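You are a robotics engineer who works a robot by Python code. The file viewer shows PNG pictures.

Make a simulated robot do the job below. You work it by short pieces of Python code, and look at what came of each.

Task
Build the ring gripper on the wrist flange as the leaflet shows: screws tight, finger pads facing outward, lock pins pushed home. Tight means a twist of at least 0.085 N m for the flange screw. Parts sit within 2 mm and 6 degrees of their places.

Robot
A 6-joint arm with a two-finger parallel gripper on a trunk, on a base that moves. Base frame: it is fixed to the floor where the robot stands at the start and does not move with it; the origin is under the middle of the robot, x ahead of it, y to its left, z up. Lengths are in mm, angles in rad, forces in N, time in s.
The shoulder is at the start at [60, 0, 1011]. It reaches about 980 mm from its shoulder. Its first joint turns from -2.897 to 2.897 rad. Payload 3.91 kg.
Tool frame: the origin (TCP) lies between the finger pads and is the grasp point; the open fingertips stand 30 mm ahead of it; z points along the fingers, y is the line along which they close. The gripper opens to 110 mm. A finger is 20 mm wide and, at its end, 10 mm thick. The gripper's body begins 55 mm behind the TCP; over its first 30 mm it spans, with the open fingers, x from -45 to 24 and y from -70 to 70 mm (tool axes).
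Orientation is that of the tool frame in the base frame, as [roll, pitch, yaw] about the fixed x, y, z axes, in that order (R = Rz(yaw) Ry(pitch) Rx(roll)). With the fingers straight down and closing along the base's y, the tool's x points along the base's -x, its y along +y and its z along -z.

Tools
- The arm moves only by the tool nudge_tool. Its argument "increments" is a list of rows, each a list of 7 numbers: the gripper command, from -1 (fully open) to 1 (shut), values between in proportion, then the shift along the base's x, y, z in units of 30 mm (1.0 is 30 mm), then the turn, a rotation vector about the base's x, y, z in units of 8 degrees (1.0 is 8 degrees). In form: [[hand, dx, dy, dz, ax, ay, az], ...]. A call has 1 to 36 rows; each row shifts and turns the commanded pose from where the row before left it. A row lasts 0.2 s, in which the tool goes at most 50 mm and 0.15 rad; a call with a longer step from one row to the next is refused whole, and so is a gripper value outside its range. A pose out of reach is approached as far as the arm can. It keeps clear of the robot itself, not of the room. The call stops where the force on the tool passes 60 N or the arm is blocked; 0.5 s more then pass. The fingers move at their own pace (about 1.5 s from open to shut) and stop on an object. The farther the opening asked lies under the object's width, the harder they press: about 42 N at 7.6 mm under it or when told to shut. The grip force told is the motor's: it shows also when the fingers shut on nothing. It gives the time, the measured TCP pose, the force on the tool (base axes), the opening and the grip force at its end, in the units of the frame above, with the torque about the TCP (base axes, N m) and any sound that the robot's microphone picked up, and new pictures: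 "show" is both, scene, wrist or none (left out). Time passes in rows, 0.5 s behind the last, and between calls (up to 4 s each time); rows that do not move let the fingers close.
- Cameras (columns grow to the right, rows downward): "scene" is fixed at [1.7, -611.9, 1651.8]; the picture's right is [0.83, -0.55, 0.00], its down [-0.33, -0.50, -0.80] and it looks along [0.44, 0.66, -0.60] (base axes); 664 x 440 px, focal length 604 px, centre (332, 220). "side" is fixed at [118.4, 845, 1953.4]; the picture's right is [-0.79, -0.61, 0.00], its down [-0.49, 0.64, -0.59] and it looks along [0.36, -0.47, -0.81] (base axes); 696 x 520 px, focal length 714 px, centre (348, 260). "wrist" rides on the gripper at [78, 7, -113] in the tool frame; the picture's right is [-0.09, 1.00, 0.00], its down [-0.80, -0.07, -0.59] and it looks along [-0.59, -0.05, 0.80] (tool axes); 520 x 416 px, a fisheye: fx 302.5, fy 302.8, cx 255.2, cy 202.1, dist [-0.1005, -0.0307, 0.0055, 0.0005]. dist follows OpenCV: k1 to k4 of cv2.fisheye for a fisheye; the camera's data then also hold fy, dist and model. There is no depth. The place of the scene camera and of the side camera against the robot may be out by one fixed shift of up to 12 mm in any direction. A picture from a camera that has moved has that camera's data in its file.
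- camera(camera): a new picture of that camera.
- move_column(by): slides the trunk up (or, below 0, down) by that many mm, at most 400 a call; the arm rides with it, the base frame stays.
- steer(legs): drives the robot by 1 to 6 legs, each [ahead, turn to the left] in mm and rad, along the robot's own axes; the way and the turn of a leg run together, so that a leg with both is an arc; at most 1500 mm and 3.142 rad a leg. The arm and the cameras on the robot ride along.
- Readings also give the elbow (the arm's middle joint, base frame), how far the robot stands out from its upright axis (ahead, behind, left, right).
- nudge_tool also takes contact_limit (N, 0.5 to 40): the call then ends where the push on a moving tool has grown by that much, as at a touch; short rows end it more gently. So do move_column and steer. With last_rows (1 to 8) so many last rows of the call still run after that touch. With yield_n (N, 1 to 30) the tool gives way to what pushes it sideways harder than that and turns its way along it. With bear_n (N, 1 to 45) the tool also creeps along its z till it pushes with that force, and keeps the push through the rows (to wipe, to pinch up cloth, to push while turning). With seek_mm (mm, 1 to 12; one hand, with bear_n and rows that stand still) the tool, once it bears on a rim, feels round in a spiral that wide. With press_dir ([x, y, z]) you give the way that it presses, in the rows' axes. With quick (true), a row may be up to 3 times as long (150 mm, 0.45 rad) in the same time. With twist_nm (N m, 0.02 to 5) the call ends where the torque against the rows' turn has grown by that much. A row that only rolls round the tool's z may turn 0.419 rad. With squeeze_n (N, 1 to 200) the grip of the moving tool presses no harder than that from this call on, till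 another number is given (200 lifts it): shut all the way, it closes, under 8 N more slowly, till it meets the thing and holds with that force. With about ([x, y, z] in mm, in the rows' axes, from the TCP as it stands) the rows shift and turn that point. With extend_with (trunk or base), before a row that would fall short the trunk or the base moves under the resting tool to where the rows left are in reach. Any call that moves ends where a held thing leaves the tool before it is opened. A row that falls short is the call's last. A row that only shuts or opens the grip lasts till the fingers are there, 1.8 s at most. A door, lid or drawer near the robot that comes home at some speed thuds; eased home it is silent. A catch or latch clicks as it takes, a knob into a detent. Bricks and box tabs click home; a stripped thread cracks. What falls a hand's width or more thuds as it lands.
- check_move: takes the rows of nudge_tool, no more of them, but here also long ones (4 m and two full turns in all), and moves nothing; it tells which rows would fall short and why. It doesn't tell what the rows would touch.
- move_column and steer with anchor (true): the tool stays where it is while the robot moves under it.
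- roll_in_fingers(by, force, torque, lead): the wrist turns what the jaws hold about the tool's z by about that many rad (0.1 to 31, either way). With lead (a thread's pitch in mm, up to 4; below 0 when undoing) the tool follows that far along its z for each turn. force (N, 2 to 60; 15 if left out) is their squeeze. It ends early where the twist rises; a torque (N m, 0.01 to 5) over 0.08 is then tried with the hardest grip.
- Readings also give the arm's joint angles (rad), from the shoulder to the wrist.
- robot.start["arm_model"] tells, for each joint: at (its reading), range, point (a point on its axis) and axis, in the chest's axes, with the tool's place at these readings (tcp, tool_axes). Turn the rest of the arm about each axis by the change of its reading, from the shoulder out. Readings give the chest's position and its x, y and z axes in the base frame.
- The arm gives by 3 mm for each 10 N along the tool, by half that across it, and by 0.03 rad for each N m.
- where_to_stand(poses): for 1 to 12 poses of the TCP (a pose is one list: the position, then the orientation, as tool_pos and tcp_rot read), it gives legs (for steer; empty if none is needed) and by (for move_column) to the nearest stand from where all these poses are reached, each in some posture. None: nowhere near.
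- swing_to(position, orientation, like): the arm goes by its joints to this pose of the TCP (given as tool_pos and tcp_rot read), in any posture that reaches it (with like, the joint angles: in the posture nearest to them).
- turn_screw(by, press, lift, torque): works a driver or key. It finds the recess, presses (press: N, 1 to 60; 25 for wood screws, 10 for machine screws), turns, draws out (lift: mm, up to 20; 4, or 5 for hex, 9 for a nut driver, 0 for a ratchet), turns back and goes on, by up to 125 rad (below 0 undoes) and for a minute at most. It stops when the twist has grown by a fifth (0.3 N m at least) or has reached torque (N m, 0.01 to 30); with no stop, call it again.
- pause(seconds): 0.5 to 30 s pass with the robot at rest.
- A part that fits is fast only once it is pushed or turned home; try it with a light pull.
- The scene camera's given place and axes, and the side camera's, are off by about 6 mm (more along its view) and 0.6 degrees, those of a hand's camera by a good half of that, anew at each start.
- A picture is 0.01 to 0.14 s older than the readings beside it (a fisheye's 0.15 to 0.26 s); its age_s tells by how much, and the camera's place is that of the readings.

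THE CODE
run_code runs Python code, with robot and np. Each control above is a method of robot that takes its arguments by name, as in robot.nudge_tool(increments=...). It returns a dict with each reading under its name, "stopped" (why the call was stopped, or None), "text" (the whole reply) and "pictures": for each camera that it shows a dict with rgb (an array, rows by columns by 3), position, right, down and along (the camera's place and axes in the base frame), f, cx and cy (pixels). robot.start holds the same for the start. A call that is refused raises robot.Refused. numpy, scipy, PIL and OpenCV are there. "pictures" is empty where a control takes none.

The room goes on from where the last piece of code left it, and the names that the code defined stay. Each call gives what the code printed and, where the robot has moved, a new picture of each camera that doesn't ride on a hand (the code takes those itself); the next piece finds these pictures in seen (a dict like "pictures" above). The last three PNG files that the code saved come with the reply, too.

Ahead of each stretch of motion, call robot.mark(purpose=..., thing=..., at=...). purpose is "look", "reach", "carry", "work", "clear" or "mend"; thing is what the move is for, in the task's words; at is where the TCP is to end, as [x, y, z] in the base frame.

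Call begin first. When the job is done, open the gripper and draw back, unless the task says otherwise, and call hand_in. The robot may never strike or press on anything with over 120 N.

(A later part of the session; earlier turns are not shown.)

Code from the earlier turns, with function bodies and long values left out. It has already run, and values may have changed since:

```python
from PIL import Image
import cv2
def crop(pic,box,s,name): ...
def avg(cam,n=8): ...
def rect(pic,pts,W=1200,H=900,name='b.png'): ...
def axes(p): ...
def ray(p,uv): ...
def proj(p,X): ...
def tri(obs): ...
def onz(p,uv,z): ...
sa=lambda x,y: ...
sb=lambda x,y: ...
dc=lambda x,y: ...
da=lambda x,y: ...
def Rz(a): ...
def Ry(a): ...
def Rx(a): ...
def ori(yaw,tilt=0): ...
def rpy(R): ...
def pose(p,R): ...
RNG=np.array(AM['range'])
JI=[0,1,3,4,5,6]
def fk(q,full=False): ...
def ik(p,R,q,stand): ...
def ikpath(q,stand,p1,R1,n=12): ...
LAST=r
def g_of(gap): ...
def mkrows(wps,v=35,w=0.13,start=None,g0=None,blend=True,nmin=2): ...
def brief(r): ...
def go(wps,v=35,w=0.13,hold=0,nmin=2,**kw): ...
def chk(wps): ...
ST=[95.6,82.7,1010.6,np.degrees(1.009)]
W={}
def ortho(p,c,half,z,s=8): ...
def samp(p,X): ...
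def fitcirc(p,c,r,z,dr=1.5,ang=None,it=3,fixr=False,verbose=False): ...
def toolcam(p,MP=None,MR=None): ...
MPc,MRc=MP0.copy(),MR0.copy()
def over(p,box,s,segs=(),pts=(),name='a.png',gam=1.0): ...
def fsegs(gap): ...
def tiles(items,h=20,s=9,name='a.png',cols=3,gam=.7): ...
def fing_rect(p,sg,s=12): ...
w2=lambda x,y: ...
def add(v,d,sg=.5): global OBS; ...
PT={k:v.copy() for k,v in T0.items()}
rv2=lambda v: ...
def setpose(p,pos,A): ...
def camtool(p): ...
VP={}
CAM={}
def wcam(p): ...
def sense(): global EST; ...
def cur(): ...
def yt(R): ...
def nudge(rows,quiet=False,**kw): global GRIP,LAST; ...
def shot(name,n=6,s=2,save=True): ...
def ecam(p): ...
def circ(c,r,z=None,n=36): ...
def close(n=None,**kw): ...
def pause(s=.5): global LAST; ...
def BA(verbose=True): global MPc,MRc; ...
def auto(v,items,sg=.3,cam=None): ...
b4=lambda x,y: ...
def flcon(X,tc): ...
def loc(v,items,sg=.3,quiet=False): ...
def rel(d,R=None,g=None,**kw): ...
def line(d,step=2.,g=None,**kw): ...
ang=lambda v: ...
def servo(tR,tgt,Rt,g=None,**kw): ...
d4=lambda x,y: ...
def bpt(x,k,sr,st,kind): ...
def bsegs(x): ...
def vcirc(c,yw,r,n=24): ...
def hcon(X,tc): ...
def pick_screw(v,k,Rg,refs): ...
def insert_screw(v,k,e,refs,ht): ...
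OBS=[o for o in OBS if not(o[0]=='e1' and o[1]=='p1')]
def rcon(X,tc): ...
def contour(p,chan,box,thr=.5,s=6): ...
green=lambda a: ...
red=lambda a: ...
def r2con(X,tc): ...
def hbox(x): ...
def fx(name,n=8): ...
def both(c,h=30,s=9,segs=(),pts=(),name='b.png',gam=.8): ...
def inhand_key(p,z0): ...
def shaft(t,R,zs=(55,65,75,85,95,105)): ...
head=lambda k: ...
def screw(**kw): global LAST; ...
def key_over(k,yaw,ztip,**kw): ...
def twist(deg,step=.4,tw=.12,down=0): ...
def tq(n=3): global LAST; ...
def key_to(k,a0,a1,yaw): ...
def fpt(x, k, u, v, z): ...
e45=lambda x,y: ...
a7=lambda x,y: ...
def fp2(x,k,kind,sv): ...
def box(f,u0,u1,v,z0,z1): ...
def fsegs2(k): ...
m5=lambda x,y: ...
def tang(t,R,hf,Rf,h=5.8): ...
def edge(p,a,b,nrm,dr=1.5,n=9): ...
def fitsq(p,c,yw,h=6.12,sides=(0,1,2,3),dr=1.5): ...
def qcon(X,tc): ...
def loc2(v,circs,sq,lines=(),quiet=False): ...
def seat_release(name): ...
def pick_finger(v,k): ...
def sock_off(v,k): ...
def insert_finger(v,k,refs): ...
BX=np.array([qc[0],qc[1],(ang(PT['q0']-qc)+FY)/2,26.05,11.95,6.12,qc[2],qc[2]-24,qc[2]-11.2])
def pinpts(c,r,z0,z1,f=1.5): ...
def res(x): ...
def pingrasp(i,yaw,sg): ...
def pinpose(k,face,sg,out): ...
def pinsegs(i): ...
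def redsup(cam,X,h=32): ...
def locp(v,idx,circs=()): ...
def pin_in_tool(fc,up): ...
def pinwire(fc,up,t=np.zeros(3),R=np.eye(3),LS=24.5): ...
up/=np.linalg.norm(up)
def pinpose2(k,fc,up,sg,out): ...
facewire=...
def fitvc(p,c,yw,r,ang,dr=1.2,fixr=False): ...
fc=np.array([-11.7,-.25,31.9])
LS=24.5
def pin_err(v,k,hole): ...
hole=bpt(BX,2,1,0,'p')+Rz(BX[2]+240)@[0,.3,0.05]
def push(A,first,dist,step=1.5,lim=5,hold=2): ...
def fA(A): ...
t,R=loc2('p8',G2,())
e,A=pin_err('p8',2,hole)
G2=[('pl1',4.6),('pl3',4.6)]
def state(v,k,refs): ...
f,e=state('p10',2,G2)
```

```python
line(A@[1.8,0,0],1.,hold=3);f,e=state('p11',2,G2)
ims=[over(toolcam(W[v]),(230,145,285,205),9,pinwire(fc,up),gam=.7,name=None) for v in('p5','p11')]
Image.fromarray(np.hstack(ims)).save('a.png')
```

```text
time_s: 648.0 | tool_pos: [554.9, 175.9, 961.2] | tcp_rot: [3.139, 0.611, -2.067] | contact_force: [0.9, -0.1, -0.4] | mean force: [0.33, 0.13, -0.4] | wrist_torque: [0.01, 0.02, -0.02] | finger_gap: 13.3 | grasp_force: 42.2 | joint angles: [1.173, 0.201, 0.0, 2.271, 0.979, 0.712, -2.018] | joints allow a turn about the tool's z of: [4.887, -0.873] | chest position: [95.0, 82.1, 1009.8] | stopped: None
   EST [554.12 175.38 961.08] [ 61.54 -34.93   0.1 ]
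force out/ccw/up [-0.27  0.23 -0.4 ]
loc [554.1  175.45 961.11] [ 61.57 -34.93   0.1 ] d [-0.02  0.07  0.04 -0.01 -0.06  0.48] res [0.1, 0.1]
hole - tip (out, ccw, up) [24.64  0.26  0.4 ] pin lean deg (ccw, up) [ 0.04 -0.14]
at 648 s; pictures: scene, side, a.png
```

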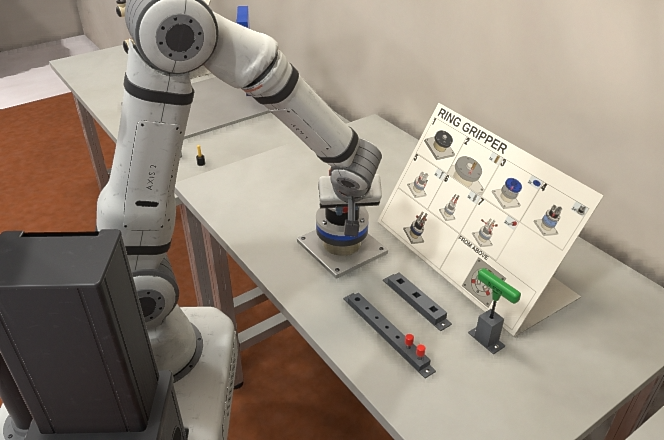

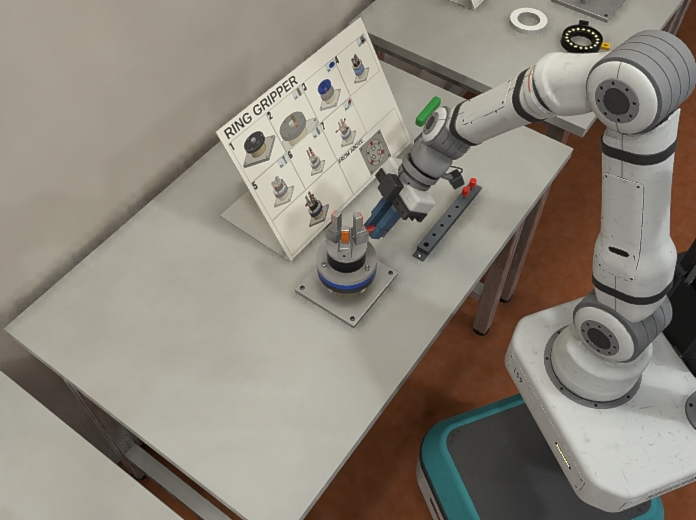

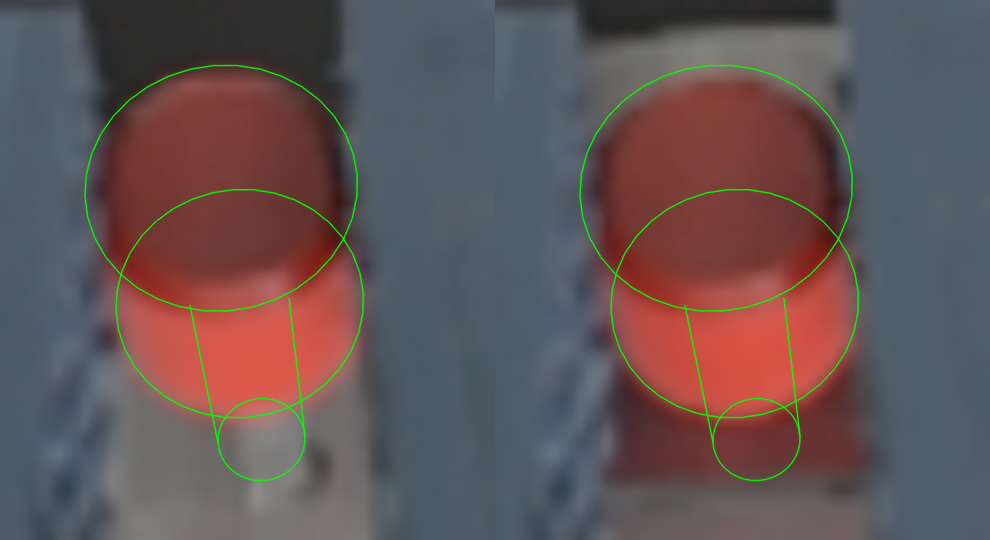

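```python
auto('p4',[('pl1',4.6),('pl2',4.6),('pl3',4.6),('r2',3.7)]);auto('p5',[('pl1',4.6),('pl2',4.6),('pl3',4.6)]);auto('p1',[('sh3',3.7),('r5',3.7)])
add('p4',{'tC':(180+158/6-.5,60+544/6-.5),'tB':(180+775/6-.5,60+495/6-.5)},.5)
auto('o3',[('tB',4.9),('tC',4.9),('pl1',4.6),('pl2',4.6),('pl3',4.6)],sg=.4)
def tcon(X,tc): return list((X['tB']-X['fB']-[0,0,28])/.3)+list((X['tC']-X['fC']-[0,0,28])/.3)
EXTRA=[flcon,hcon,rcon,r2con,qcon,tcon]
SAVE=(MPc.copy(),MRc.copy(),{k:v.copy() for k,v in PT.items()})
BA(False)
for v in('p1','p4','p5'): print(v,VP[v][0]-W[v]['est'][0])
print((PT['q0']+PT['q1']+PT['q2'])/3,PT['sh3'],PT['tB'],PT['tC'])
t,R=loc2('p11',G2,())
def fingerwire(t,R,gap): return [np.array([t+R@[x,s*(gap/2+y),z] for x,z in((10,0),(10,30),(-10,30),(-10,0))]) for s in(1,-1) for y in(0.3,10)]
q=fx('D',16);c=bpt(BX,2,1,0,'p');u_,v_=np.round(proj(q,c)).astype(int);bx=np.array((u_-16,v_-14,u_+20,v_+14))
Image.fromarray(np.vstack([over(q,bx,20,facewire(2)+pinwire(fc,up,t,R)+fingerwire(t,R,13.3),gam=.8,name=None),over(q,bx,20,gam=.8,name=None)])).save('a.png')
for v in('p9','p10','p11'):
    t,R=loc2(v,G2,());print('corner to face',(A.T@(t+R@[-10,0,30]-c))[0],'head face',(A.T@(t+R@fc-c))[0])
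```

```text
p4 pl1 [-0.16  0.33] r 4.97 e 0.34
  p4 pl2 [0.11 0.01] r 4.86 e 0.09
  p4 pl3 [0.17 0.08] r 4.90 e 0.13
  p4 r2 [-1.54 -0.03] r 1.75 e 0.20
  p5 pl1 [-0.02  0.19] r 4.96 e 0.21
  p5 pl2 [-0.15  0.01] r 4.89 e 0.08
  p5 pl3 [ 0.14 -0.02] r 4.86 e 0.22
  p1 sh3 [0.16 0.2 ] r 3.73 e 0.07
  p1 r5 [-1.21  0.32] r 1.98 e 0.14
  o3 tB [-0.02 -2.18] r 4.65 e 0.28
  o3 tC [-1.23 -0.81] r 3.59 e 0.43
  o3 pl1 [-0.22  0.26] r 4.70 e 0.14
  o3 pl2 [0.1  0.07] r 4.49 e 0.07
  o3 pl3 [0.27 0.13] r 4.70 e 0.07
cost 88.9 mount [-0.7  -0.55  5.85  0.08  6.29 -0.24 10.1  14.54] [  75.04    5.64 -107.67]
p1 [ 0.18 -0.05  0.24]
p4 [-0.41 -0.11 -0.39]
p5 [ 0.36 -0.07 -0.12]
[585.46 233.17 952.97] [513.37 -19.95 815.18] [539.36 230.81 892.61] [609.45 193.65 892.51]
loc [554.03 175.61 961.22] [ 61.58 -34.94   0.11] d [-0.09  0.23  0.14  0.17 -0.    0.66] res [0.1, 0.1]
loc [554.82 177.17 961.38] [ 61.59 -34.88   0.11] d [ 0.12 -0.48 -0.25 -0.4  -0.02 -0.74] res [0.1, 0.1]
corner to face 0.4935764338190464 head face -1.987482575969622
loc [554.84 177.2  961.22] [ 61.56 -34.98   0.09] d [ 0.25 -0.38 -0.01 -0.28 -0.19 -0.47] res [0.0, 0.1]
corner to face 0.4269142990601459 head face -2.0549745496790472
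loc [554.03 175.61 961.22] [ 61.58 -34.94   0.11] d [-0.09  0.23  0.14  0.17 -0.    0.66] res [0.1, 0.1]
corner to face 2.2317952170830995 head face -0.2497649402940046
at 648 s; pictures: a.png
```

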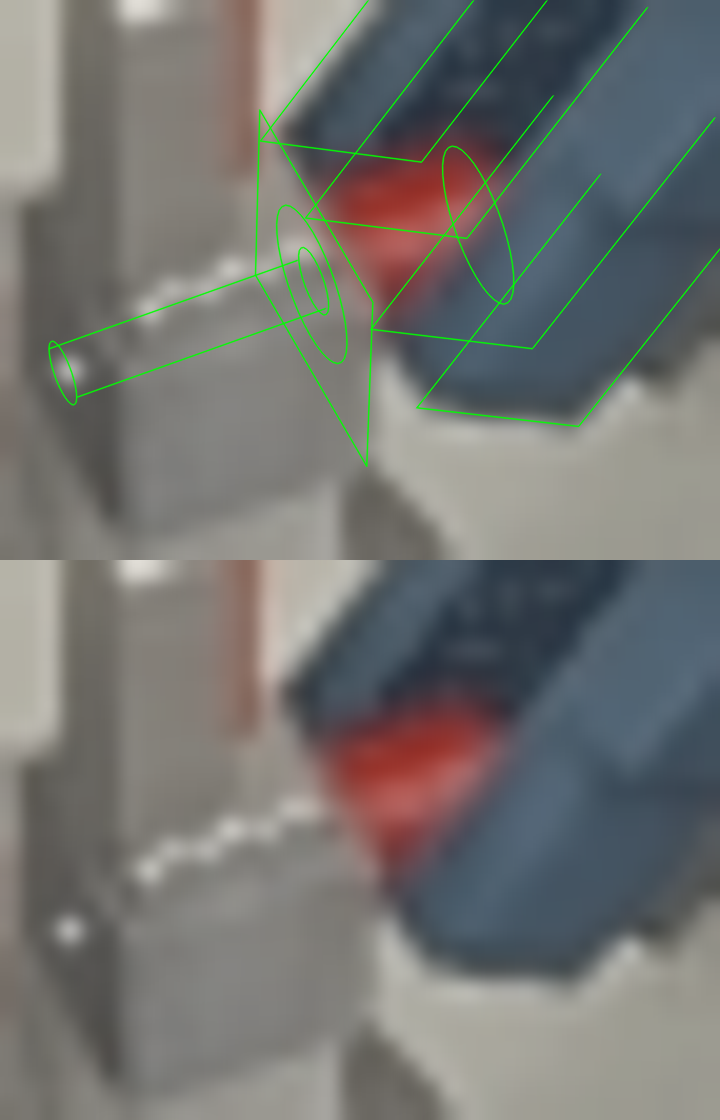

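```python
OBS=[o for o in OBS if not((o[0]=='o3' and o[1][0]=='t') or (o[0] in('p4','p1') and o[1][0]=='r'))]
MPc,MRc,PT=SAVE[0],SAVE[1],SAVE[2]
robot.mark(purpose='mend',thing='lock pin 1',at=list(map(float,cur()[0]+A@[3.5,0,0])))
nudge([[g_of(19),0,0,0,0,0,0],[g_of(19)]+list(map(float,A@[3.5,0,0]/30))+[0,0,0],[g_of(19),0,0,0,0,0,0],[1,0,0,0,0,0,0],[1,0,0,0,0,0,0],[1,0,0,0,0,0,0]])
f,e=state('p12',2,G2)
robot.mark(purpose='work',thing='lock pin 1',at=list(map(float,cur()[0]-A@[2,0,0])))
push(A,[0,.1*f[1],.1*f[2]],5,step=1.,lim=30,hold=3);f,e=state('p13',2,G2)
push(A,[0,0,0],5,step=1.,lim=30,hold=3);f,e=state('p14',2,G2)
ims=[over(toolcam(W[v]),(230,145,285,215),6,pinwire(fc,up),gam=.7,name=None) for v in('p11','p12','p14')]
Image.fromarray(np.hstack(ims)).save('a.png')
over(fx('D'),bx,20,gam=.8,name='b.png');
```

```text
time_s: 649.9 | tool_pos: [553.9, 173.7, 961.3] | tcp_rot: [3.139, 0.611, -2.067] | contact_force: [0.4, -0.2, 1.2] | mean force: [0.34, -0.31, 0.02] | wrist_torque: [0.04, -0.02, 0.0] | finger_gap: 13.2 | grasp_force: 42.1 | joint angles: [1.182, 0.197, 0.0, 2.272, 0.976, 0.717, -2.023] | joints allow a turn about the tool's z of: [4.887, -0.873] | chest position: [95.0, 82.1, 1009.8] | stopped: None
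   EST [552.58 172.81 961.33] [ 61.62 -35.04   0.06]
force out/ccw/up [0.11 0.45 0.02]
loc [552.42 172.51 961.27] [ 61.62 -35.02   0.07] d [-0.16 -0.29 -0.06 -0.19  0.15 -0.01] res [0.1, 0.1]
hole - tip (out, ccw, up) [21.29  0.37  0.15] pin lean deg (ccw, up) [ 0.02 -0.04]
time_s: 651.9 | tool_pos: [553.4, 175.1, 962.6] | tcp_rot: [3.136, 0.604, -2.068] | contact_force: [-4.9, -6.5, 0.1] | mean force: [-4.7, -6.6, 0.12] | wrist_torque: [-0.2, 0.11, 0.03] | finger_gap: 13.2 | grasp_force: 41.9 | joint angles: [1.173, 0.199, 0.0, 2.267, 0.965, 0.714, -2.004] | joints allow a turn about the tool's z of: [4.887, -0.873] | chest position: [95.7, 82.4, 1011.5] | stopped: None
   EST [553.26 174.64 962.64] [ 61.51 -34.63   0.19]
force out/ccw/up [ 8.04 -1.01  0.12]
loc [553.25 173.85 962.03] [ 61.51 -34.59   0.17] d [-0.02 -0.79 -0.61 -0.8   0.04 -0.36] res [0.3, 0.1]
hole - tip (out, ccw, up) [22.71  0.25 -0.2 ] pin lean deg (ccw, up) [ 0.07 -0.48]
time_s: 653.9 | tool_pos: [553.6, 175.3, 963.0] | tcp_rot: [3.138, 0.594, -2.067] | contact_force: [-12.1, -18.3, -0.1] | mean force: [-11.37, -16.98, 0.17] | wrist_torque: [-0.44, 0.29, 0.03] | finger_gap: 13.2 | grasp_force: 41.8 | joint angles: [1.166, 0.199, 0.0, 2.262, 0.946, 0.709, -1.981] | joints allow a turn about the tool's z of: [4.887, -0.873] | chest position: [95.1, 81.8, 1009.7] | stopped: None
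   EST [553.47 174.45 962.31] [ 61.51 -34.02   0.25]
force out/ccw/up [20.34 -1.95  0.17]
loc [553.5  174.1  962.13] [ 61.5  -34.     0.24] d [ 0.02 -0.35 -0.18 -0.32  0.02 -0.35] res [0.1, 0.1]
hole - tip (out, ccw, up) [22.84  0.2   0.23] pin lean deg (ccw, up) [ 0.04 -1.06]
at 654 s; pictures: scene, side, a.png, b.png
```

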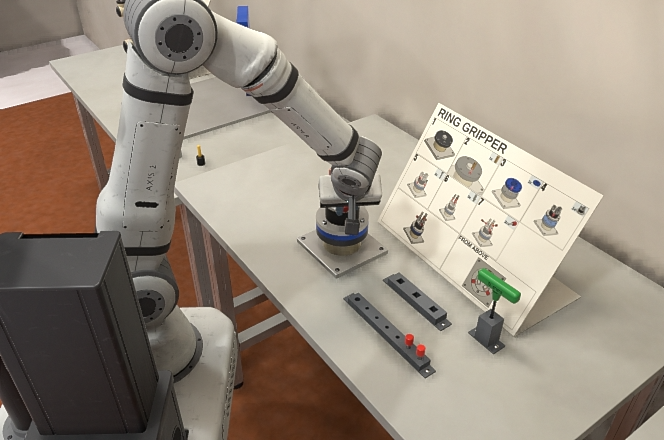

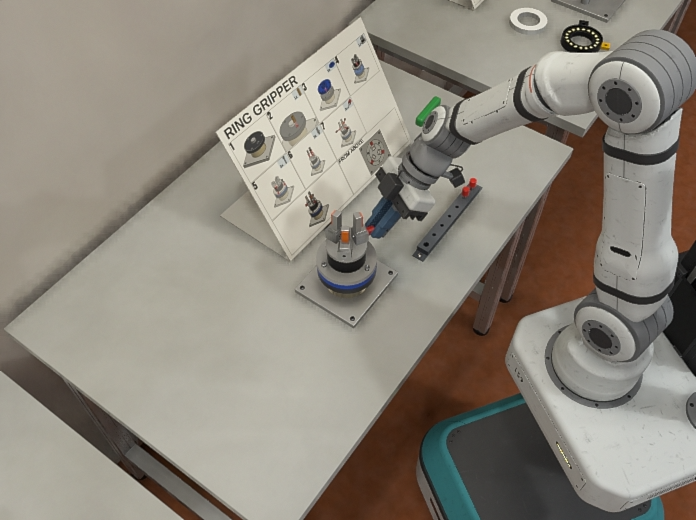

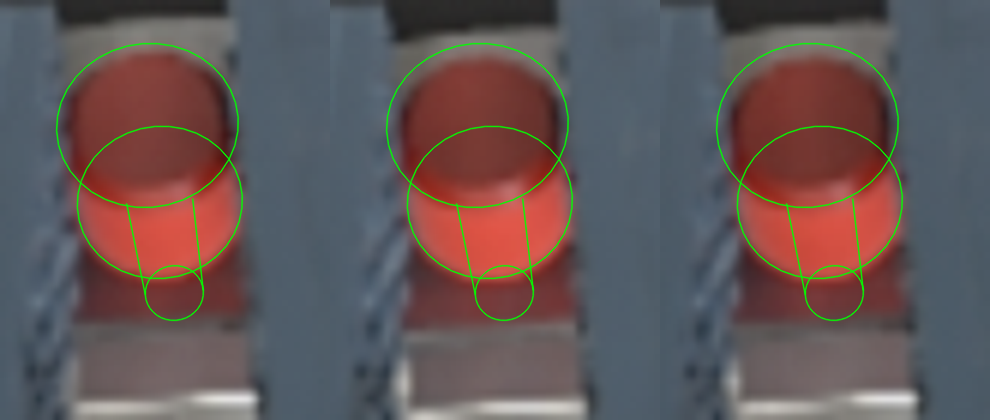

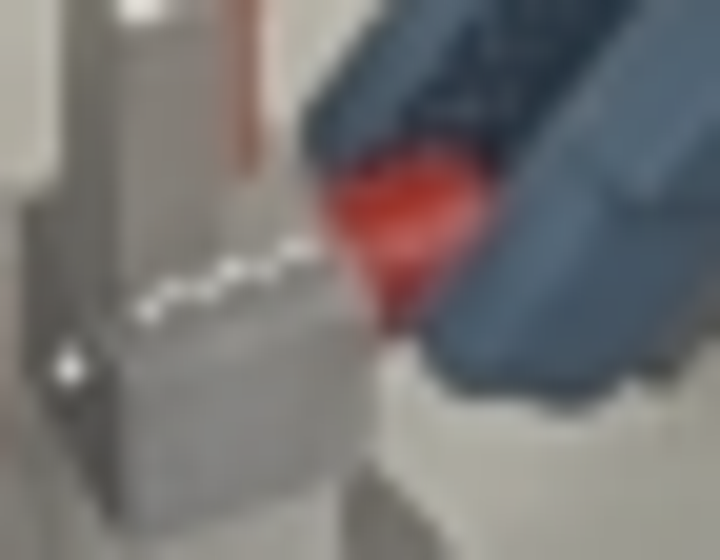

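```python
line(A@[9.8,0,0],2.,hold=3);f,e=state('p15',2,G2)
```

```text
time_s: 655.6 | tool_pos: [552.8, 172.6, 963.0] | tcp_rot: [3.14, 0.613, -2.066] | contact_force: [0.4, 0.4, 0.1] | mean force: [0.3, 0.21, -0.16] | wrist_torque: [0.02, 0.02, 0.01] | finger_gap: 13.2 | grasp_force: 42.2 | joint angles: [1.182, 0.197, 0.0, 2.272, 0.976, 0.717, -2.021] | joints allow a turn about the tool's z of: [4.887, -0.873] | chest position: [97.2, 84.4, 1011.3] | stopped: None
   EST [552.92 172.53 963.13] [ 61.54 -35.01   0.06]
force out/ccw/up [-0.33  0.16 -0.16]
loc [552.42 172.38 962.19] [ 61.55 -34.98   0.07] d [-0.51 -0.14 -0.95 -0.45  0.43  0.31] res [0.3, 0.3]
hole - tip (out, ccw, up) [21.16  0.25 -0.72] pin lean deg (ccw, up) [ 0.08 -0.08]
at 656 s; pictures: scene, side
```

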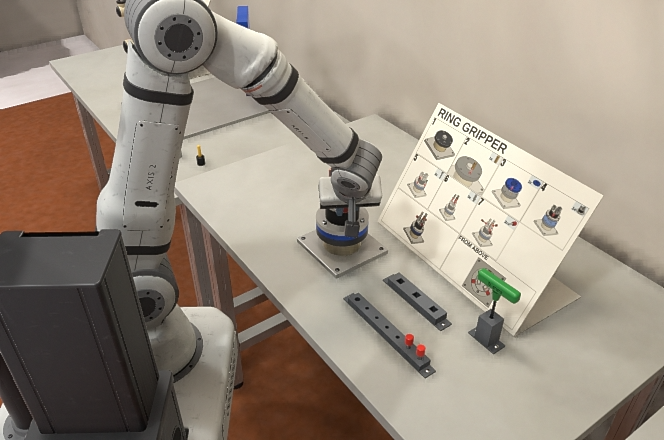

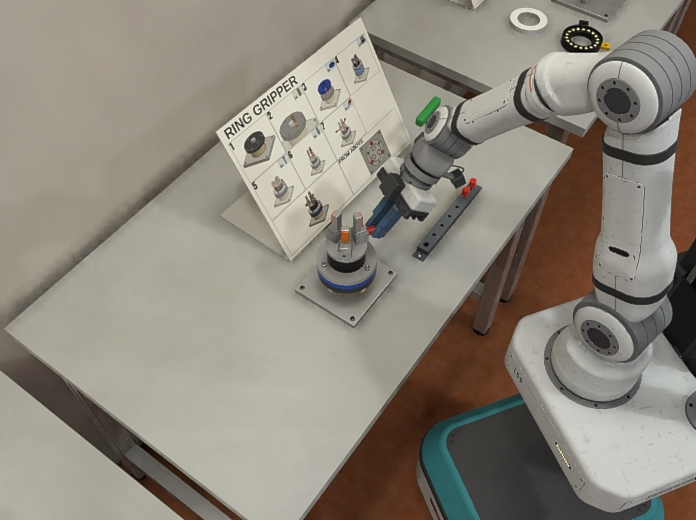

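```python
L1,L2,L4=PT['L1'],PT['L2'],PT['L4']
ex=(L2-L1);Wd=np.linalg.norm(ex);ex/=Wd;ey=L4-L1;ey-=ex*(ey@ex);Hd=np.linalg.norm(ey);ey/=Hd;print(Wd,Hd)
def leaf(cam,u0,u1,v0,v1,s=8):
    U,V=np.meshgrid(np.arange(u0,u1,1/s),np.arange(v0,v1,1/s));X=L1+U[...,None]*ex+V[...,None]*ey
    uv=proj(cam,X).astype(np.float32);return cv2.remap(np.asarray(cam['rgb']),uv[...,0],uv[...,1],cv2.INTER_CUBIC)
Image.fromarray(np.hstack([leaf(CAM['k3'],270,355,215,300,7),leaf(CAM['g1'],270,355,215,300,7)])).save('a.png')
Image.fromarray(leaf(CAM['p4'],0,320,110,300,4)).save('b.png')
Image.fromarray(leaf(CAM['e6'],70,150,205,300,8)).save('c.png')
```

```text
420.4765121241408 300.1698923332423
at 656 s; pictures: a.png, b.png, c.png
```

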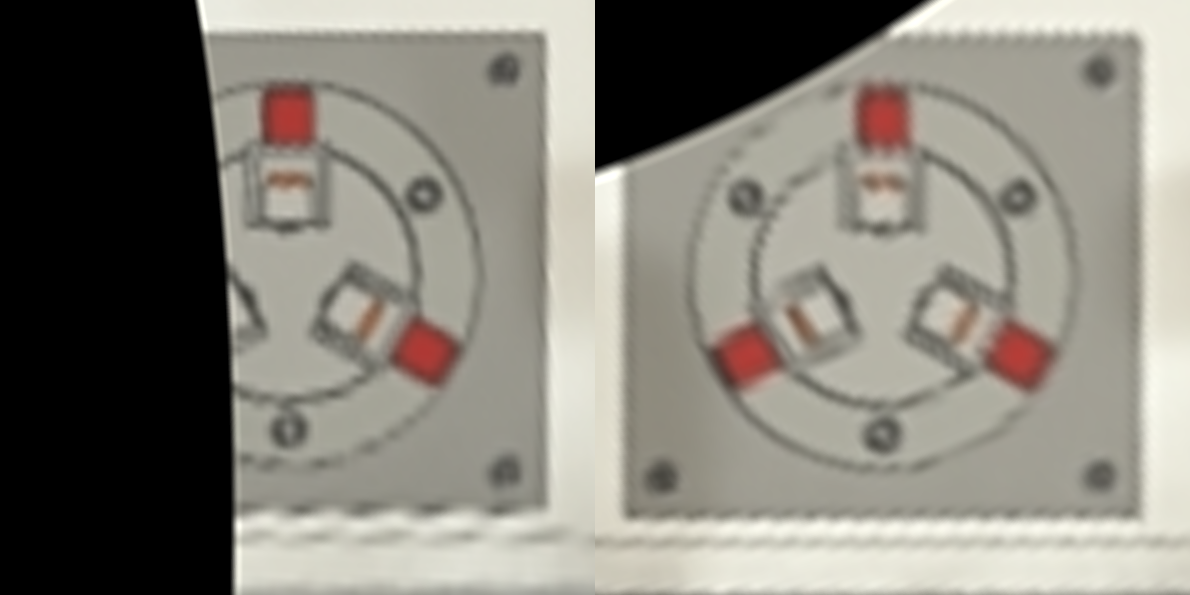

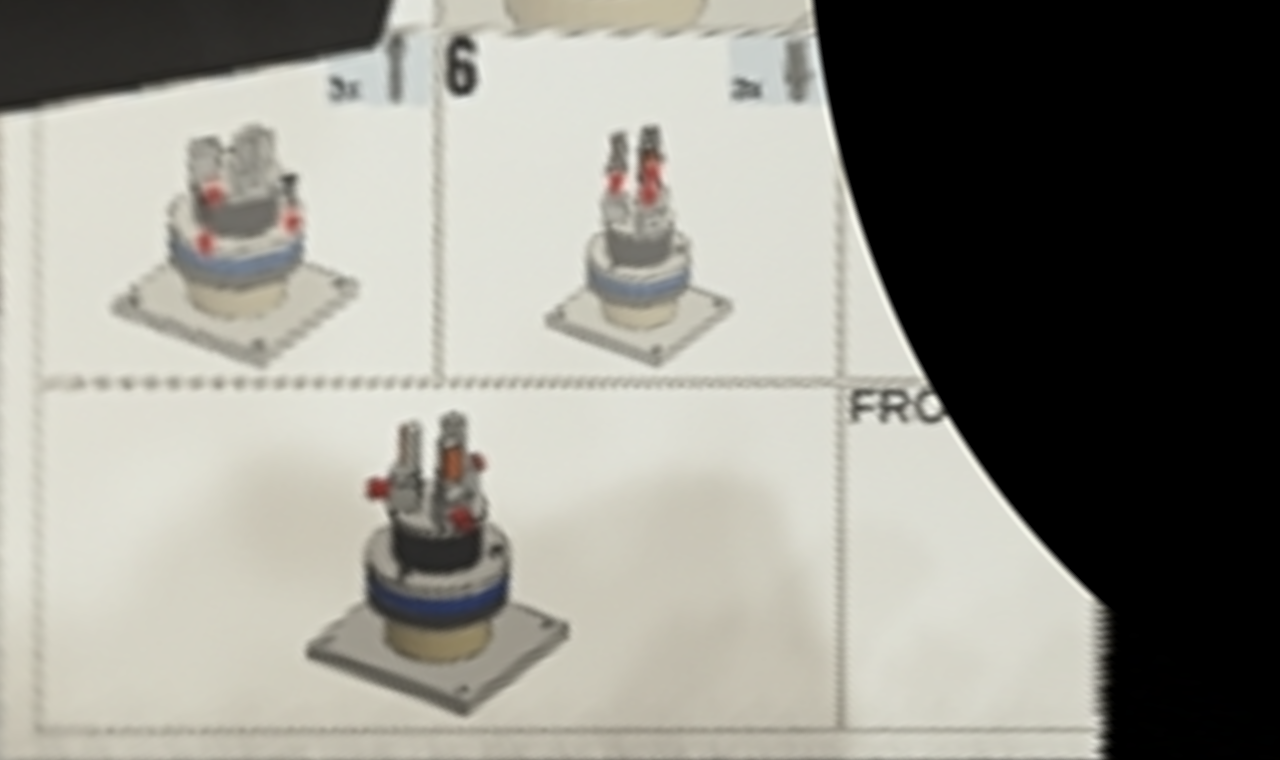

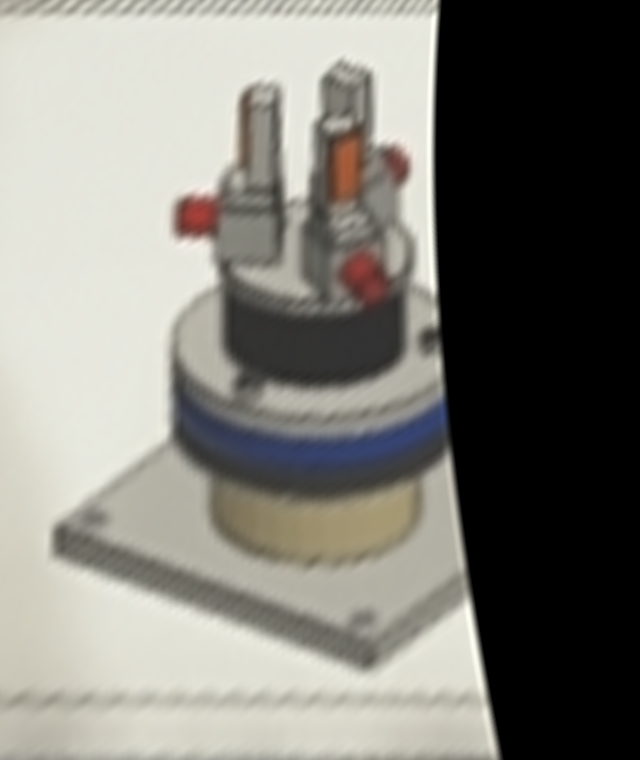

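```python
print(cur())
```

```text
(array([552.92, 172.53, 963.13]), array([[-0.39, -0.88,  0.27],
       [-0.72,  0.48,  0.5 ],
       [-0.57,  0.  , -0.82]]))
at 656 s; pictures: none, as the robot has not moved
```

```python
t,R=cur();print(fc,up,LS,hole)
robot.mark(purpose='mend',thing='lock pin',at=list(map(float,t+A@[30,0,0])))
line(A@[30,0,0],step=4,hold=3,contact_limit=8)
f=fA(A);p=shot('p1x');loc2('p1x',G2,());e,_=pin_err('p1x',2,hole)
t,R=VP['p1x']
over(CAM['p1x'],np.array((130,60,390,260)),4,facewire(2)+pinwire(fc+3.5*up,up,t,R,26),name='a.png',gam=.8);
```

```text
[-11.7   -0.25  31.9 ] [-0.82  0.    0.57] 24.5 [567.72 199.59 942.  ]
time_s: 658.0 | tool_pos: [538.1, 147.1, 960.7] | tcp_rot: [3.14, 0.613, -2.066] | contact_force: [-0.4, 0.1, -0.1] | mean force: [0.15, -0.2, 0.06] | wrist_torque: [0.01, 0.0, 0.03] | finger_gap: 13.2 | grasp_force: 41.6 | joint angles: [1.258, 0.182, 0.0, 2.297, 0.953, 0.752, -2.073] | joints allow a turn about the tool's z of: [5.061, -0.873] | chest position: [97.2, 84.4, 1011.3] | stopped: None
   EST [538.49 146.66 961.19] [ 61.57 -35.04   0.09]
force out/ccw/up [0.1  0.23 0.06]
loc [538.1  146.24 960.88] [ 61.58 -35.01   0.1 ] d [-0.39 -0.42 -0.31 -0.43  0.38  0.29] res [0.2, 0.1]
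hole - tip (out, ccw, up) [-8.63  0.49  0.56] pin lean deg (ccw, up) [ 0.04 -0.06]
at 658 s; pictures: scene, side, w.png, a.png
```

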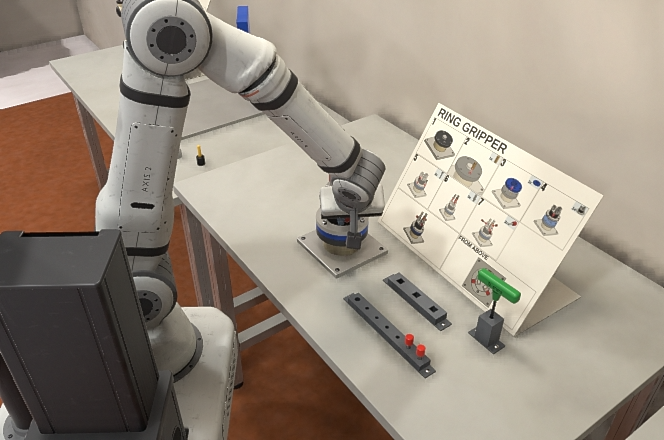

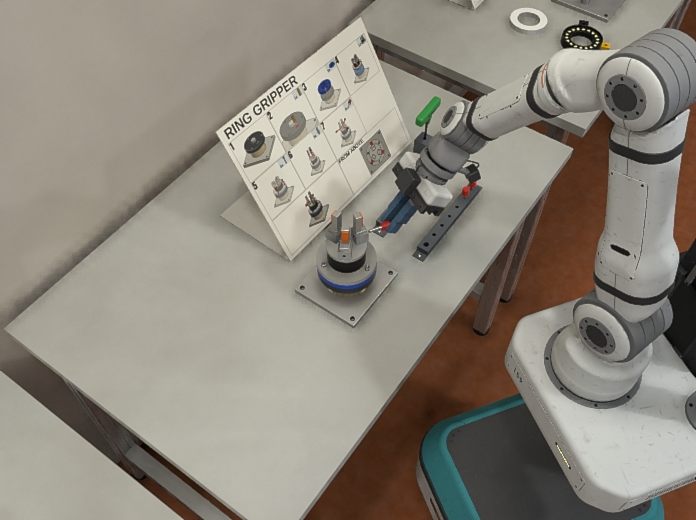

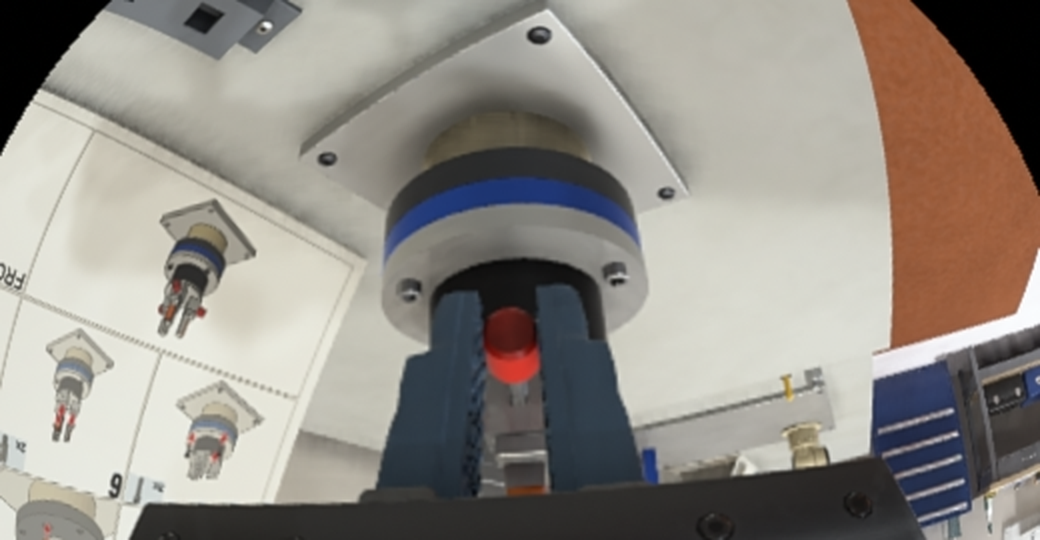

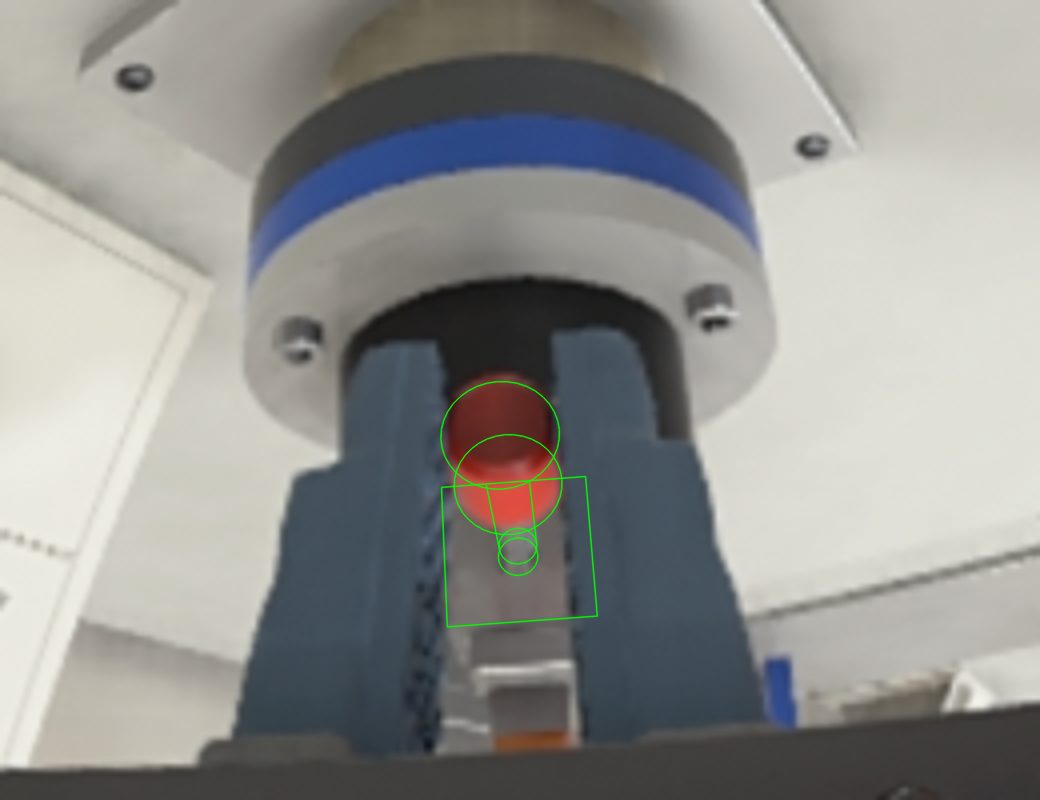

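```python
t,R=cur()
robot.mark(purpose='work',thing='lock pin',at=list(map(float,t+A@[-31.4,.4,.4])))
rows=[[1]+list(map(float,A@[-2,.4,.4]/30))+[0,0,0]]+[[1]+list(map(float,A@[-1.5,0,0]/30))+[0,0,0]]*4+[[1]+list(map(float,A@[-3,0,0]/30))+[0,0,0]]*7+[[1]+list(map(float,A@[-.8,0,0]/30))+[0,0,0]]*8+[[1,0,0,0,0,0,0]]*3
r=nudge(rows,contact_limit=12);print(r['text'])
f,e=state('p1y',2,G2)
```

```text
time_s: 662.8 | tool_pos: [553.9, 175.3, 962.4] | tcp_rot: [3.139, 0.603, -2.067] | contact_force: [-4.8, -9.8, 0.3] | mean force: [-4.48, -9.62, 0.25] | wrist_torque: [-0.28, 0.08, 0.0] | finger_gap: 13.2 | grasp_force: 42.5 | joint angles: [1.171, 0.197, 0.0, 2.267, 0.962, 0.71, -1.998] | joints allow a turn about the tool's z of: [4.887, -0.873] | chest position: [95.4, 82.3, 1011.9] | stopped: None
   EST [553.7 174.1 962.8] [ 61.49 -34.46   0.07]
time_s: 662.8
tool_pos: [553.9, 175.3, 962.4]
tcp_rot: [3.139, 0.603, -2.067]
contact_force: [-4.8, -9.8, 0.3]
mean force: [-4.48, -9.62, 0.25]
wrist_torque: [-0.28, 0.08, 0.0]
finger_gap: 13.2
grasp_force: 42.5
joint angles: [1.171, 0.197, 0.0, 2.267, 0.962, 0.71, -1.998]
elbow: [241.0, 114.8, 1395.8]
joints allow a turn about the tool's z of: [4.887, -0.873]
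trunk travel left (down, up): [-436.0, 174.0]
robot x, y, heading: [94.6, 84.4, 1.008]
stands out: [347.0, 260.0, 263.0, 405.0]
chest position: [95.4, 82.3, 1011.9]
chest axes: [[0.5326, 0.8463, 0.0011], [-0.8463, 0.5326, 0.0002], [-0.0004, -0.001, 1.0]]
force out/ccw/up [10.59  0.62  0.25]
loc [553.62 173.7  962.34] [ 61.5  -34.43   0.06] d [-0.08 -0.4  -0.46 -0.56  0.04  0.09] res [0.2, 0.1]
hole - tip (out, ccw, up) [22.7  -0.23 -0.37] pin lean deg (ccw, up) [ 0.14 -0.63]
at 663 s; pictures: scene, side
```

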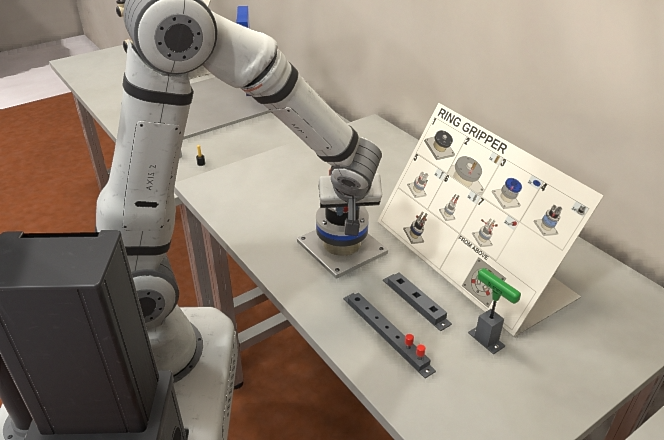

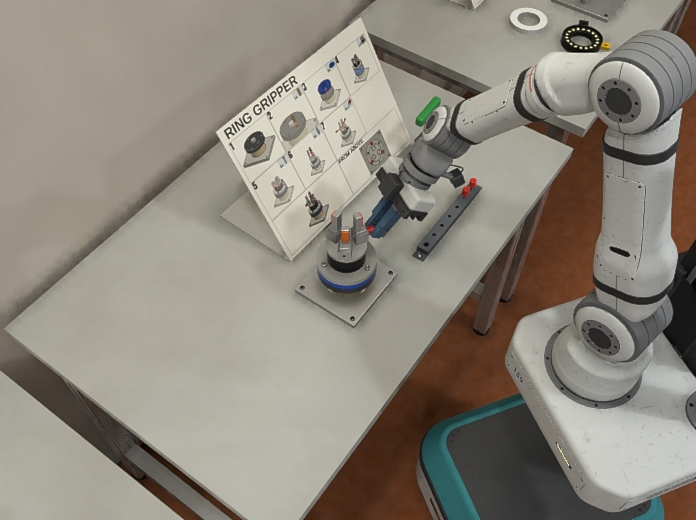

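```python
t,R=cur()
robot.mark(purpose='work',thing='lock pin',at=list(map(float,t+A@[1,0,0])))
line(A@[3.8,0,0],step=1,hold=4,quiet=True)
f,e=state('p1z0',2,G2)
for i in range(3):
    line(A@[.5,0,0],step=.25,hold=4,quiet=True)
    f,e=state('p1z%d'%(i+1),2,G2)
    if f[0]<-1. or e[0]<21.9: break
```

```text
force out/ccw/up [ 0.43 -0.13  0.01]
loc [553.52 173.22 961.96] [ 61.57 -34.93   0.13] d [-0.1  -0.42 -0.47 -0.52  0.1  -0.17] res [0.2, 0.1]
hole - tip (out, ccw, up) [22.41 -0.26 -0.45] pin lean deg (ccw, up) [ 0.03 -0.13]
force out/ccw/up [ 0.71 -0.5  -0.14]
loc [553.48 173.06 962.09] [ 61.6  -34.89   0.09] d [-0.47 -0.34 -0.71 -0.37  0.55 -0.58] res [0.1, 0.3]
hole - tip (out, ccw, up) [22.23 -0.3  -0.53] pin lean deg (ccw, up) [ 0.02 -0.18]
force out/ccw/up [-0.05  0.03  0.14]
loc [552.74 172.17 961.8 ] [ 61.59 -34.96   0.07] d [-0.42 -0.86 -0.76 -0.75  0.44 -0.3 ] res [0.2, 0.2]
hole - tip (out, ccw, up) [21.12 -0.1  -0.31] pin lean deg (ccw, up) [ 0.04 -0.11]
at 667 s; pictures: scene, side
```

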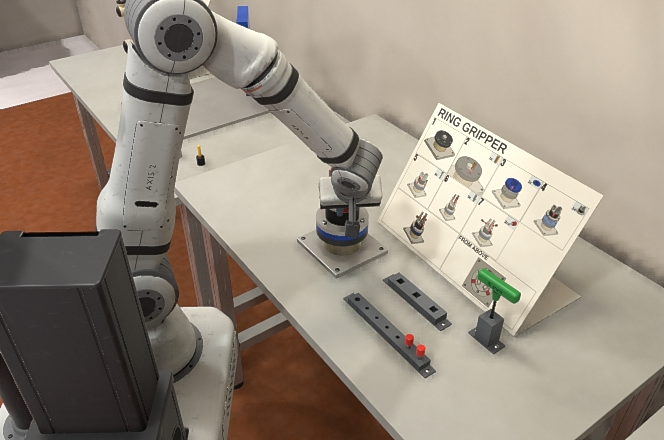

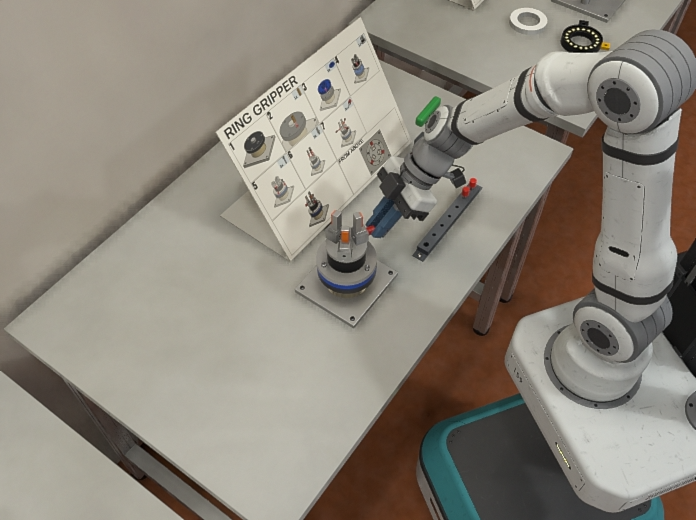

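```python
t,R=cur()
robot.mark(purpose='work',thing='lock pin',at=list(map(float,t+A@[-1.5,0,0])))
line(A@[-3.4,0,0],step=1,hold=4,quiet=True)
f,e=state('p1h',2,G2)
if f[0]>2.5 and e[0]>22.3:
    robot.mark(purpose='clear',thing='lock pin',at=list(map(float,cur()[0])))
    r=nudge([[g_of(20),0,0,0,0,0,0]]*4);print(r['text'])
    shot('p1o');loc2('p1o',G2,())
    hd=[vcirc(hole+A@[d,0,0],BX[2]+240,7.3) for d in (0,16.5)]
    over(CAM['p1o'],np.array((170,110,340,260)),6,facewire(2)+hd,name='a.png',gam=.8);
```

```text
force out/ccw/up [ 4.25  1.11 -0.24]
loc [553.36 173.67 962.07] [ 61.48 -34.79   0.  ] d [ 0.13 -0.57 -0.38 -0.56 -0.05 -0.68] res [0.2, 0.1]
hole - tip (out, ccw, up) [22.68 -0.08 -0.43] pin lean deg (ccw, up) [ 0.19 -0.28]
time_s: 670.0 | tool_pos: [555.4, 176.0, 963.4] | tcp_rot: [3.14, 0.612, -2.066] | contact_force: [-0.5, 0.6, -0.8] | mean force: [-0.25, -0.87, 0.0] | wrist_torque: [-0.02, -0.01, 0.0] | finger_gap: 20.2 | grasp_force: 0.0 | joint angles: [1.171, 0.199, 0.0, 2.267, 0.974, 0.712, -2.011] | joints allow a turn about the tool's z of: [4.887, -0.873] | chest position: [95.9, 84.5, 1010.9] | stopped: None
   EST [555.   175.9  962.72] [ 61.6  -34.92  -0.03]
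time_s: 670.0
tool_pos: [555.4, 176.0, 963.4]
tcp_rot: [3.14, 0.612, -2.066]
contact_force: [-0.5, 0.6, -0.8]
mean force: [-0.25, -0.87, 0.0]
wrist_torque: [-0.02, -0.01, 0.0]
finger_gap: 20.2
grasp_force: 0.0
joint angles: [1.171, 0.199, 0.0, 2.267, 0.974, 0.712, -2.011]
elbow: [240.3, 112.5, 1398.1]
joints allow a turn about the tool's z of: [4.887, -0.873]
trunk travel left (down, up): [-436.0, 174.0]
robot x, y, heading: [94.6, 84.4, 1.008]
stands out: [350.0, 260.0, 263.0, 405.0]
chest position: [95.9, 84.5, 1010.9]
chest axes: [[0.5326, 0.8463, 0.0], [-0.8463, 0.5326, 0.0], [0.0, 0.0, 1.0]]
loc [554.66 175.37 962.  ] [ 61.58 -34.88  -0.02] d [-0.33 -0.54 -0.71 -0.58  0.35 -0.3 ] res [0.2, 0.2]
at 670 s; pictures: scene, side, w.png, a.png
```

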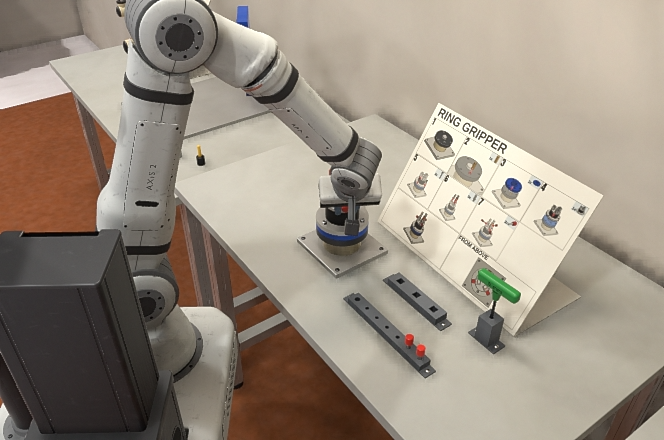

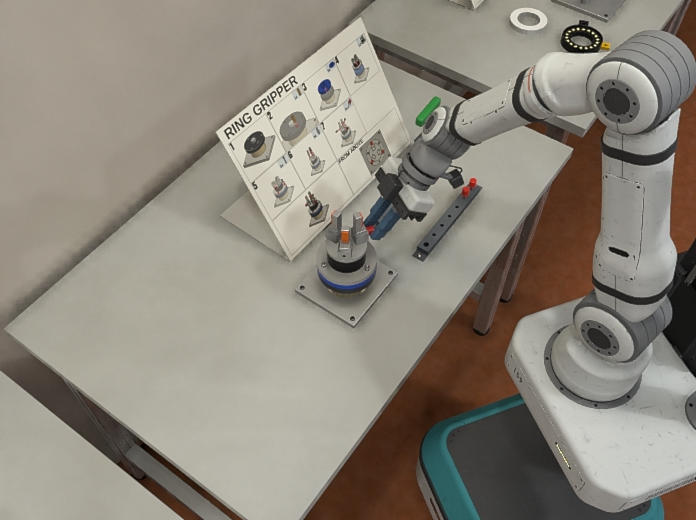

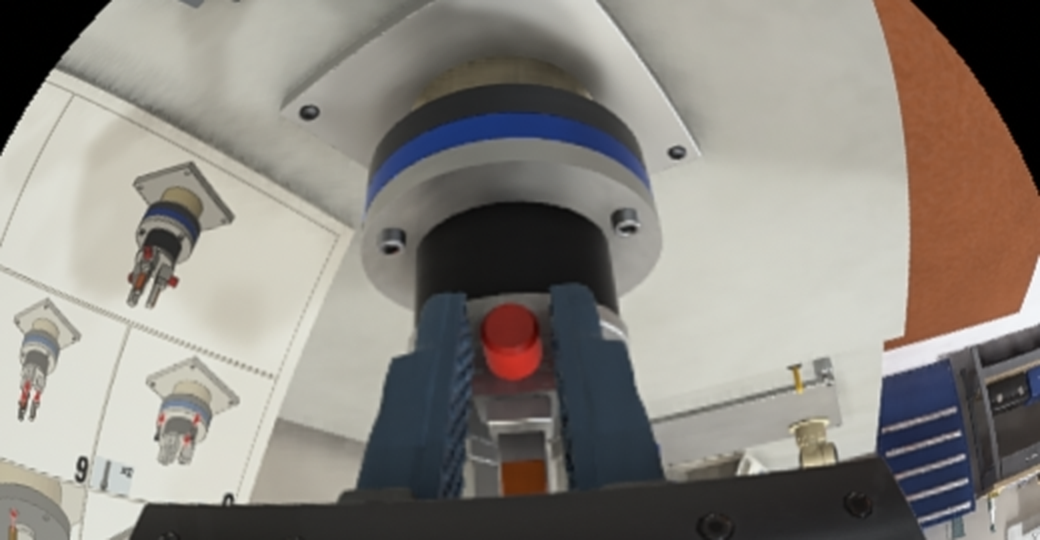

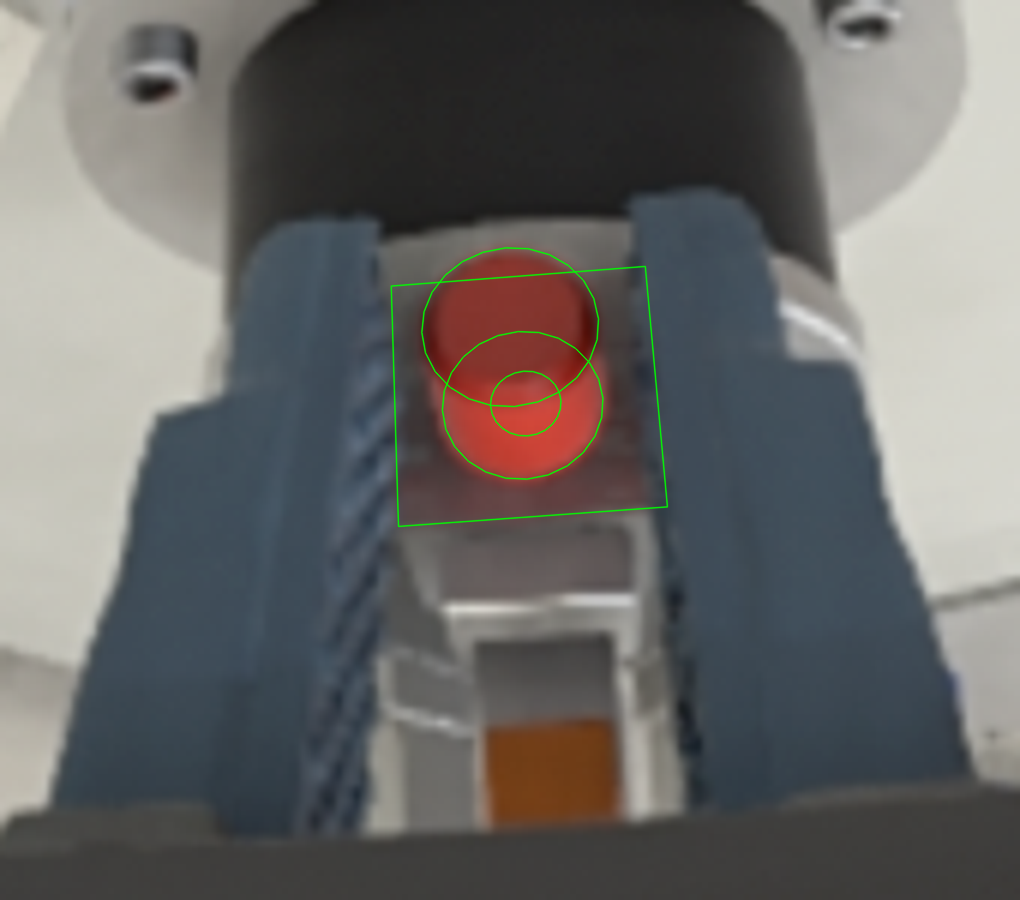

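```python
print(ST,JI,RNG)
tp,Rp,face,u=pingrasp(2,-88,-1);tp=tp+[0,0,2.5];print(tp,yt(Rp),face,u)
hov=tp-20*Rp[:,2]+[0,0,4]
t,R=cur()
wps=[(t+A@[22,0,8],R,g_of(21)),(np.array([525,70,975.]),ori(25,-12),g_of(25)),(np.array([515,-60,945.]),ori(-40,20),g_of(25)),(hov+[0,4,38],ori(-84,48),g_of(25)),(hov,Rp,g_of(25))]
q=np.array(LAST['joint angles'])
for p_,R_,_ in wps:
    q,e,m,s=ikpath(q,ST,p_,R_);print(p_,q,e,m,s)
chk(wps)
```

```text
[95.6, 82.7, 1009.7, np.float64(57.81144152870006)] [0, 1, 3, 4, 5, 6] [[-2.86  2.86]
 [-1.47  2.06]
 [ 0.    0.  ]
 [ 0.03  2.57]
 [-2.86  2.86]
 [-2.01  2.01]
 [-3.    3.  ]]
[ 517.2  -127.49  857.39] [-88.  55.   0.] [-12.16   0.    30.05] [-0.82  0.    0.57]
[544.56 156.54 970.72] [ 1.23  0.17  0.    2.28  0.93  0.75 -2.02] 2.170345792809018e-05 0.28728493176859216 0.7153115298499398
[525.  70. 975.] [ 1.23  0.09  0.    2.24  0.21  0.65 -0.82] 2.6379214681258303e-06 0.2815763869367993 0.6281118681521961
[515. -60. 945.] [1.5  0.43 0.   1.87 0.07 1.18 0.16] 4.1341594588371626e-07 0.3476368823664697 0.6897820666520665
[ 517.77 -139.86  910.86] [1.82 0.74 0.   1.61 0.47 1.52 0.45] 3.1124742676889317e-07 0.485497220527763 1.2133530099087564
[ 517.77 -143.86  872.86] [1.85 0.85 0.   1.58 0.55 1.55 0.43] 3.9223138341914523e-05 0.45798847637967177 1.5234939584761555
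every row is in reach
at 670 s; pictures: scene, side
```

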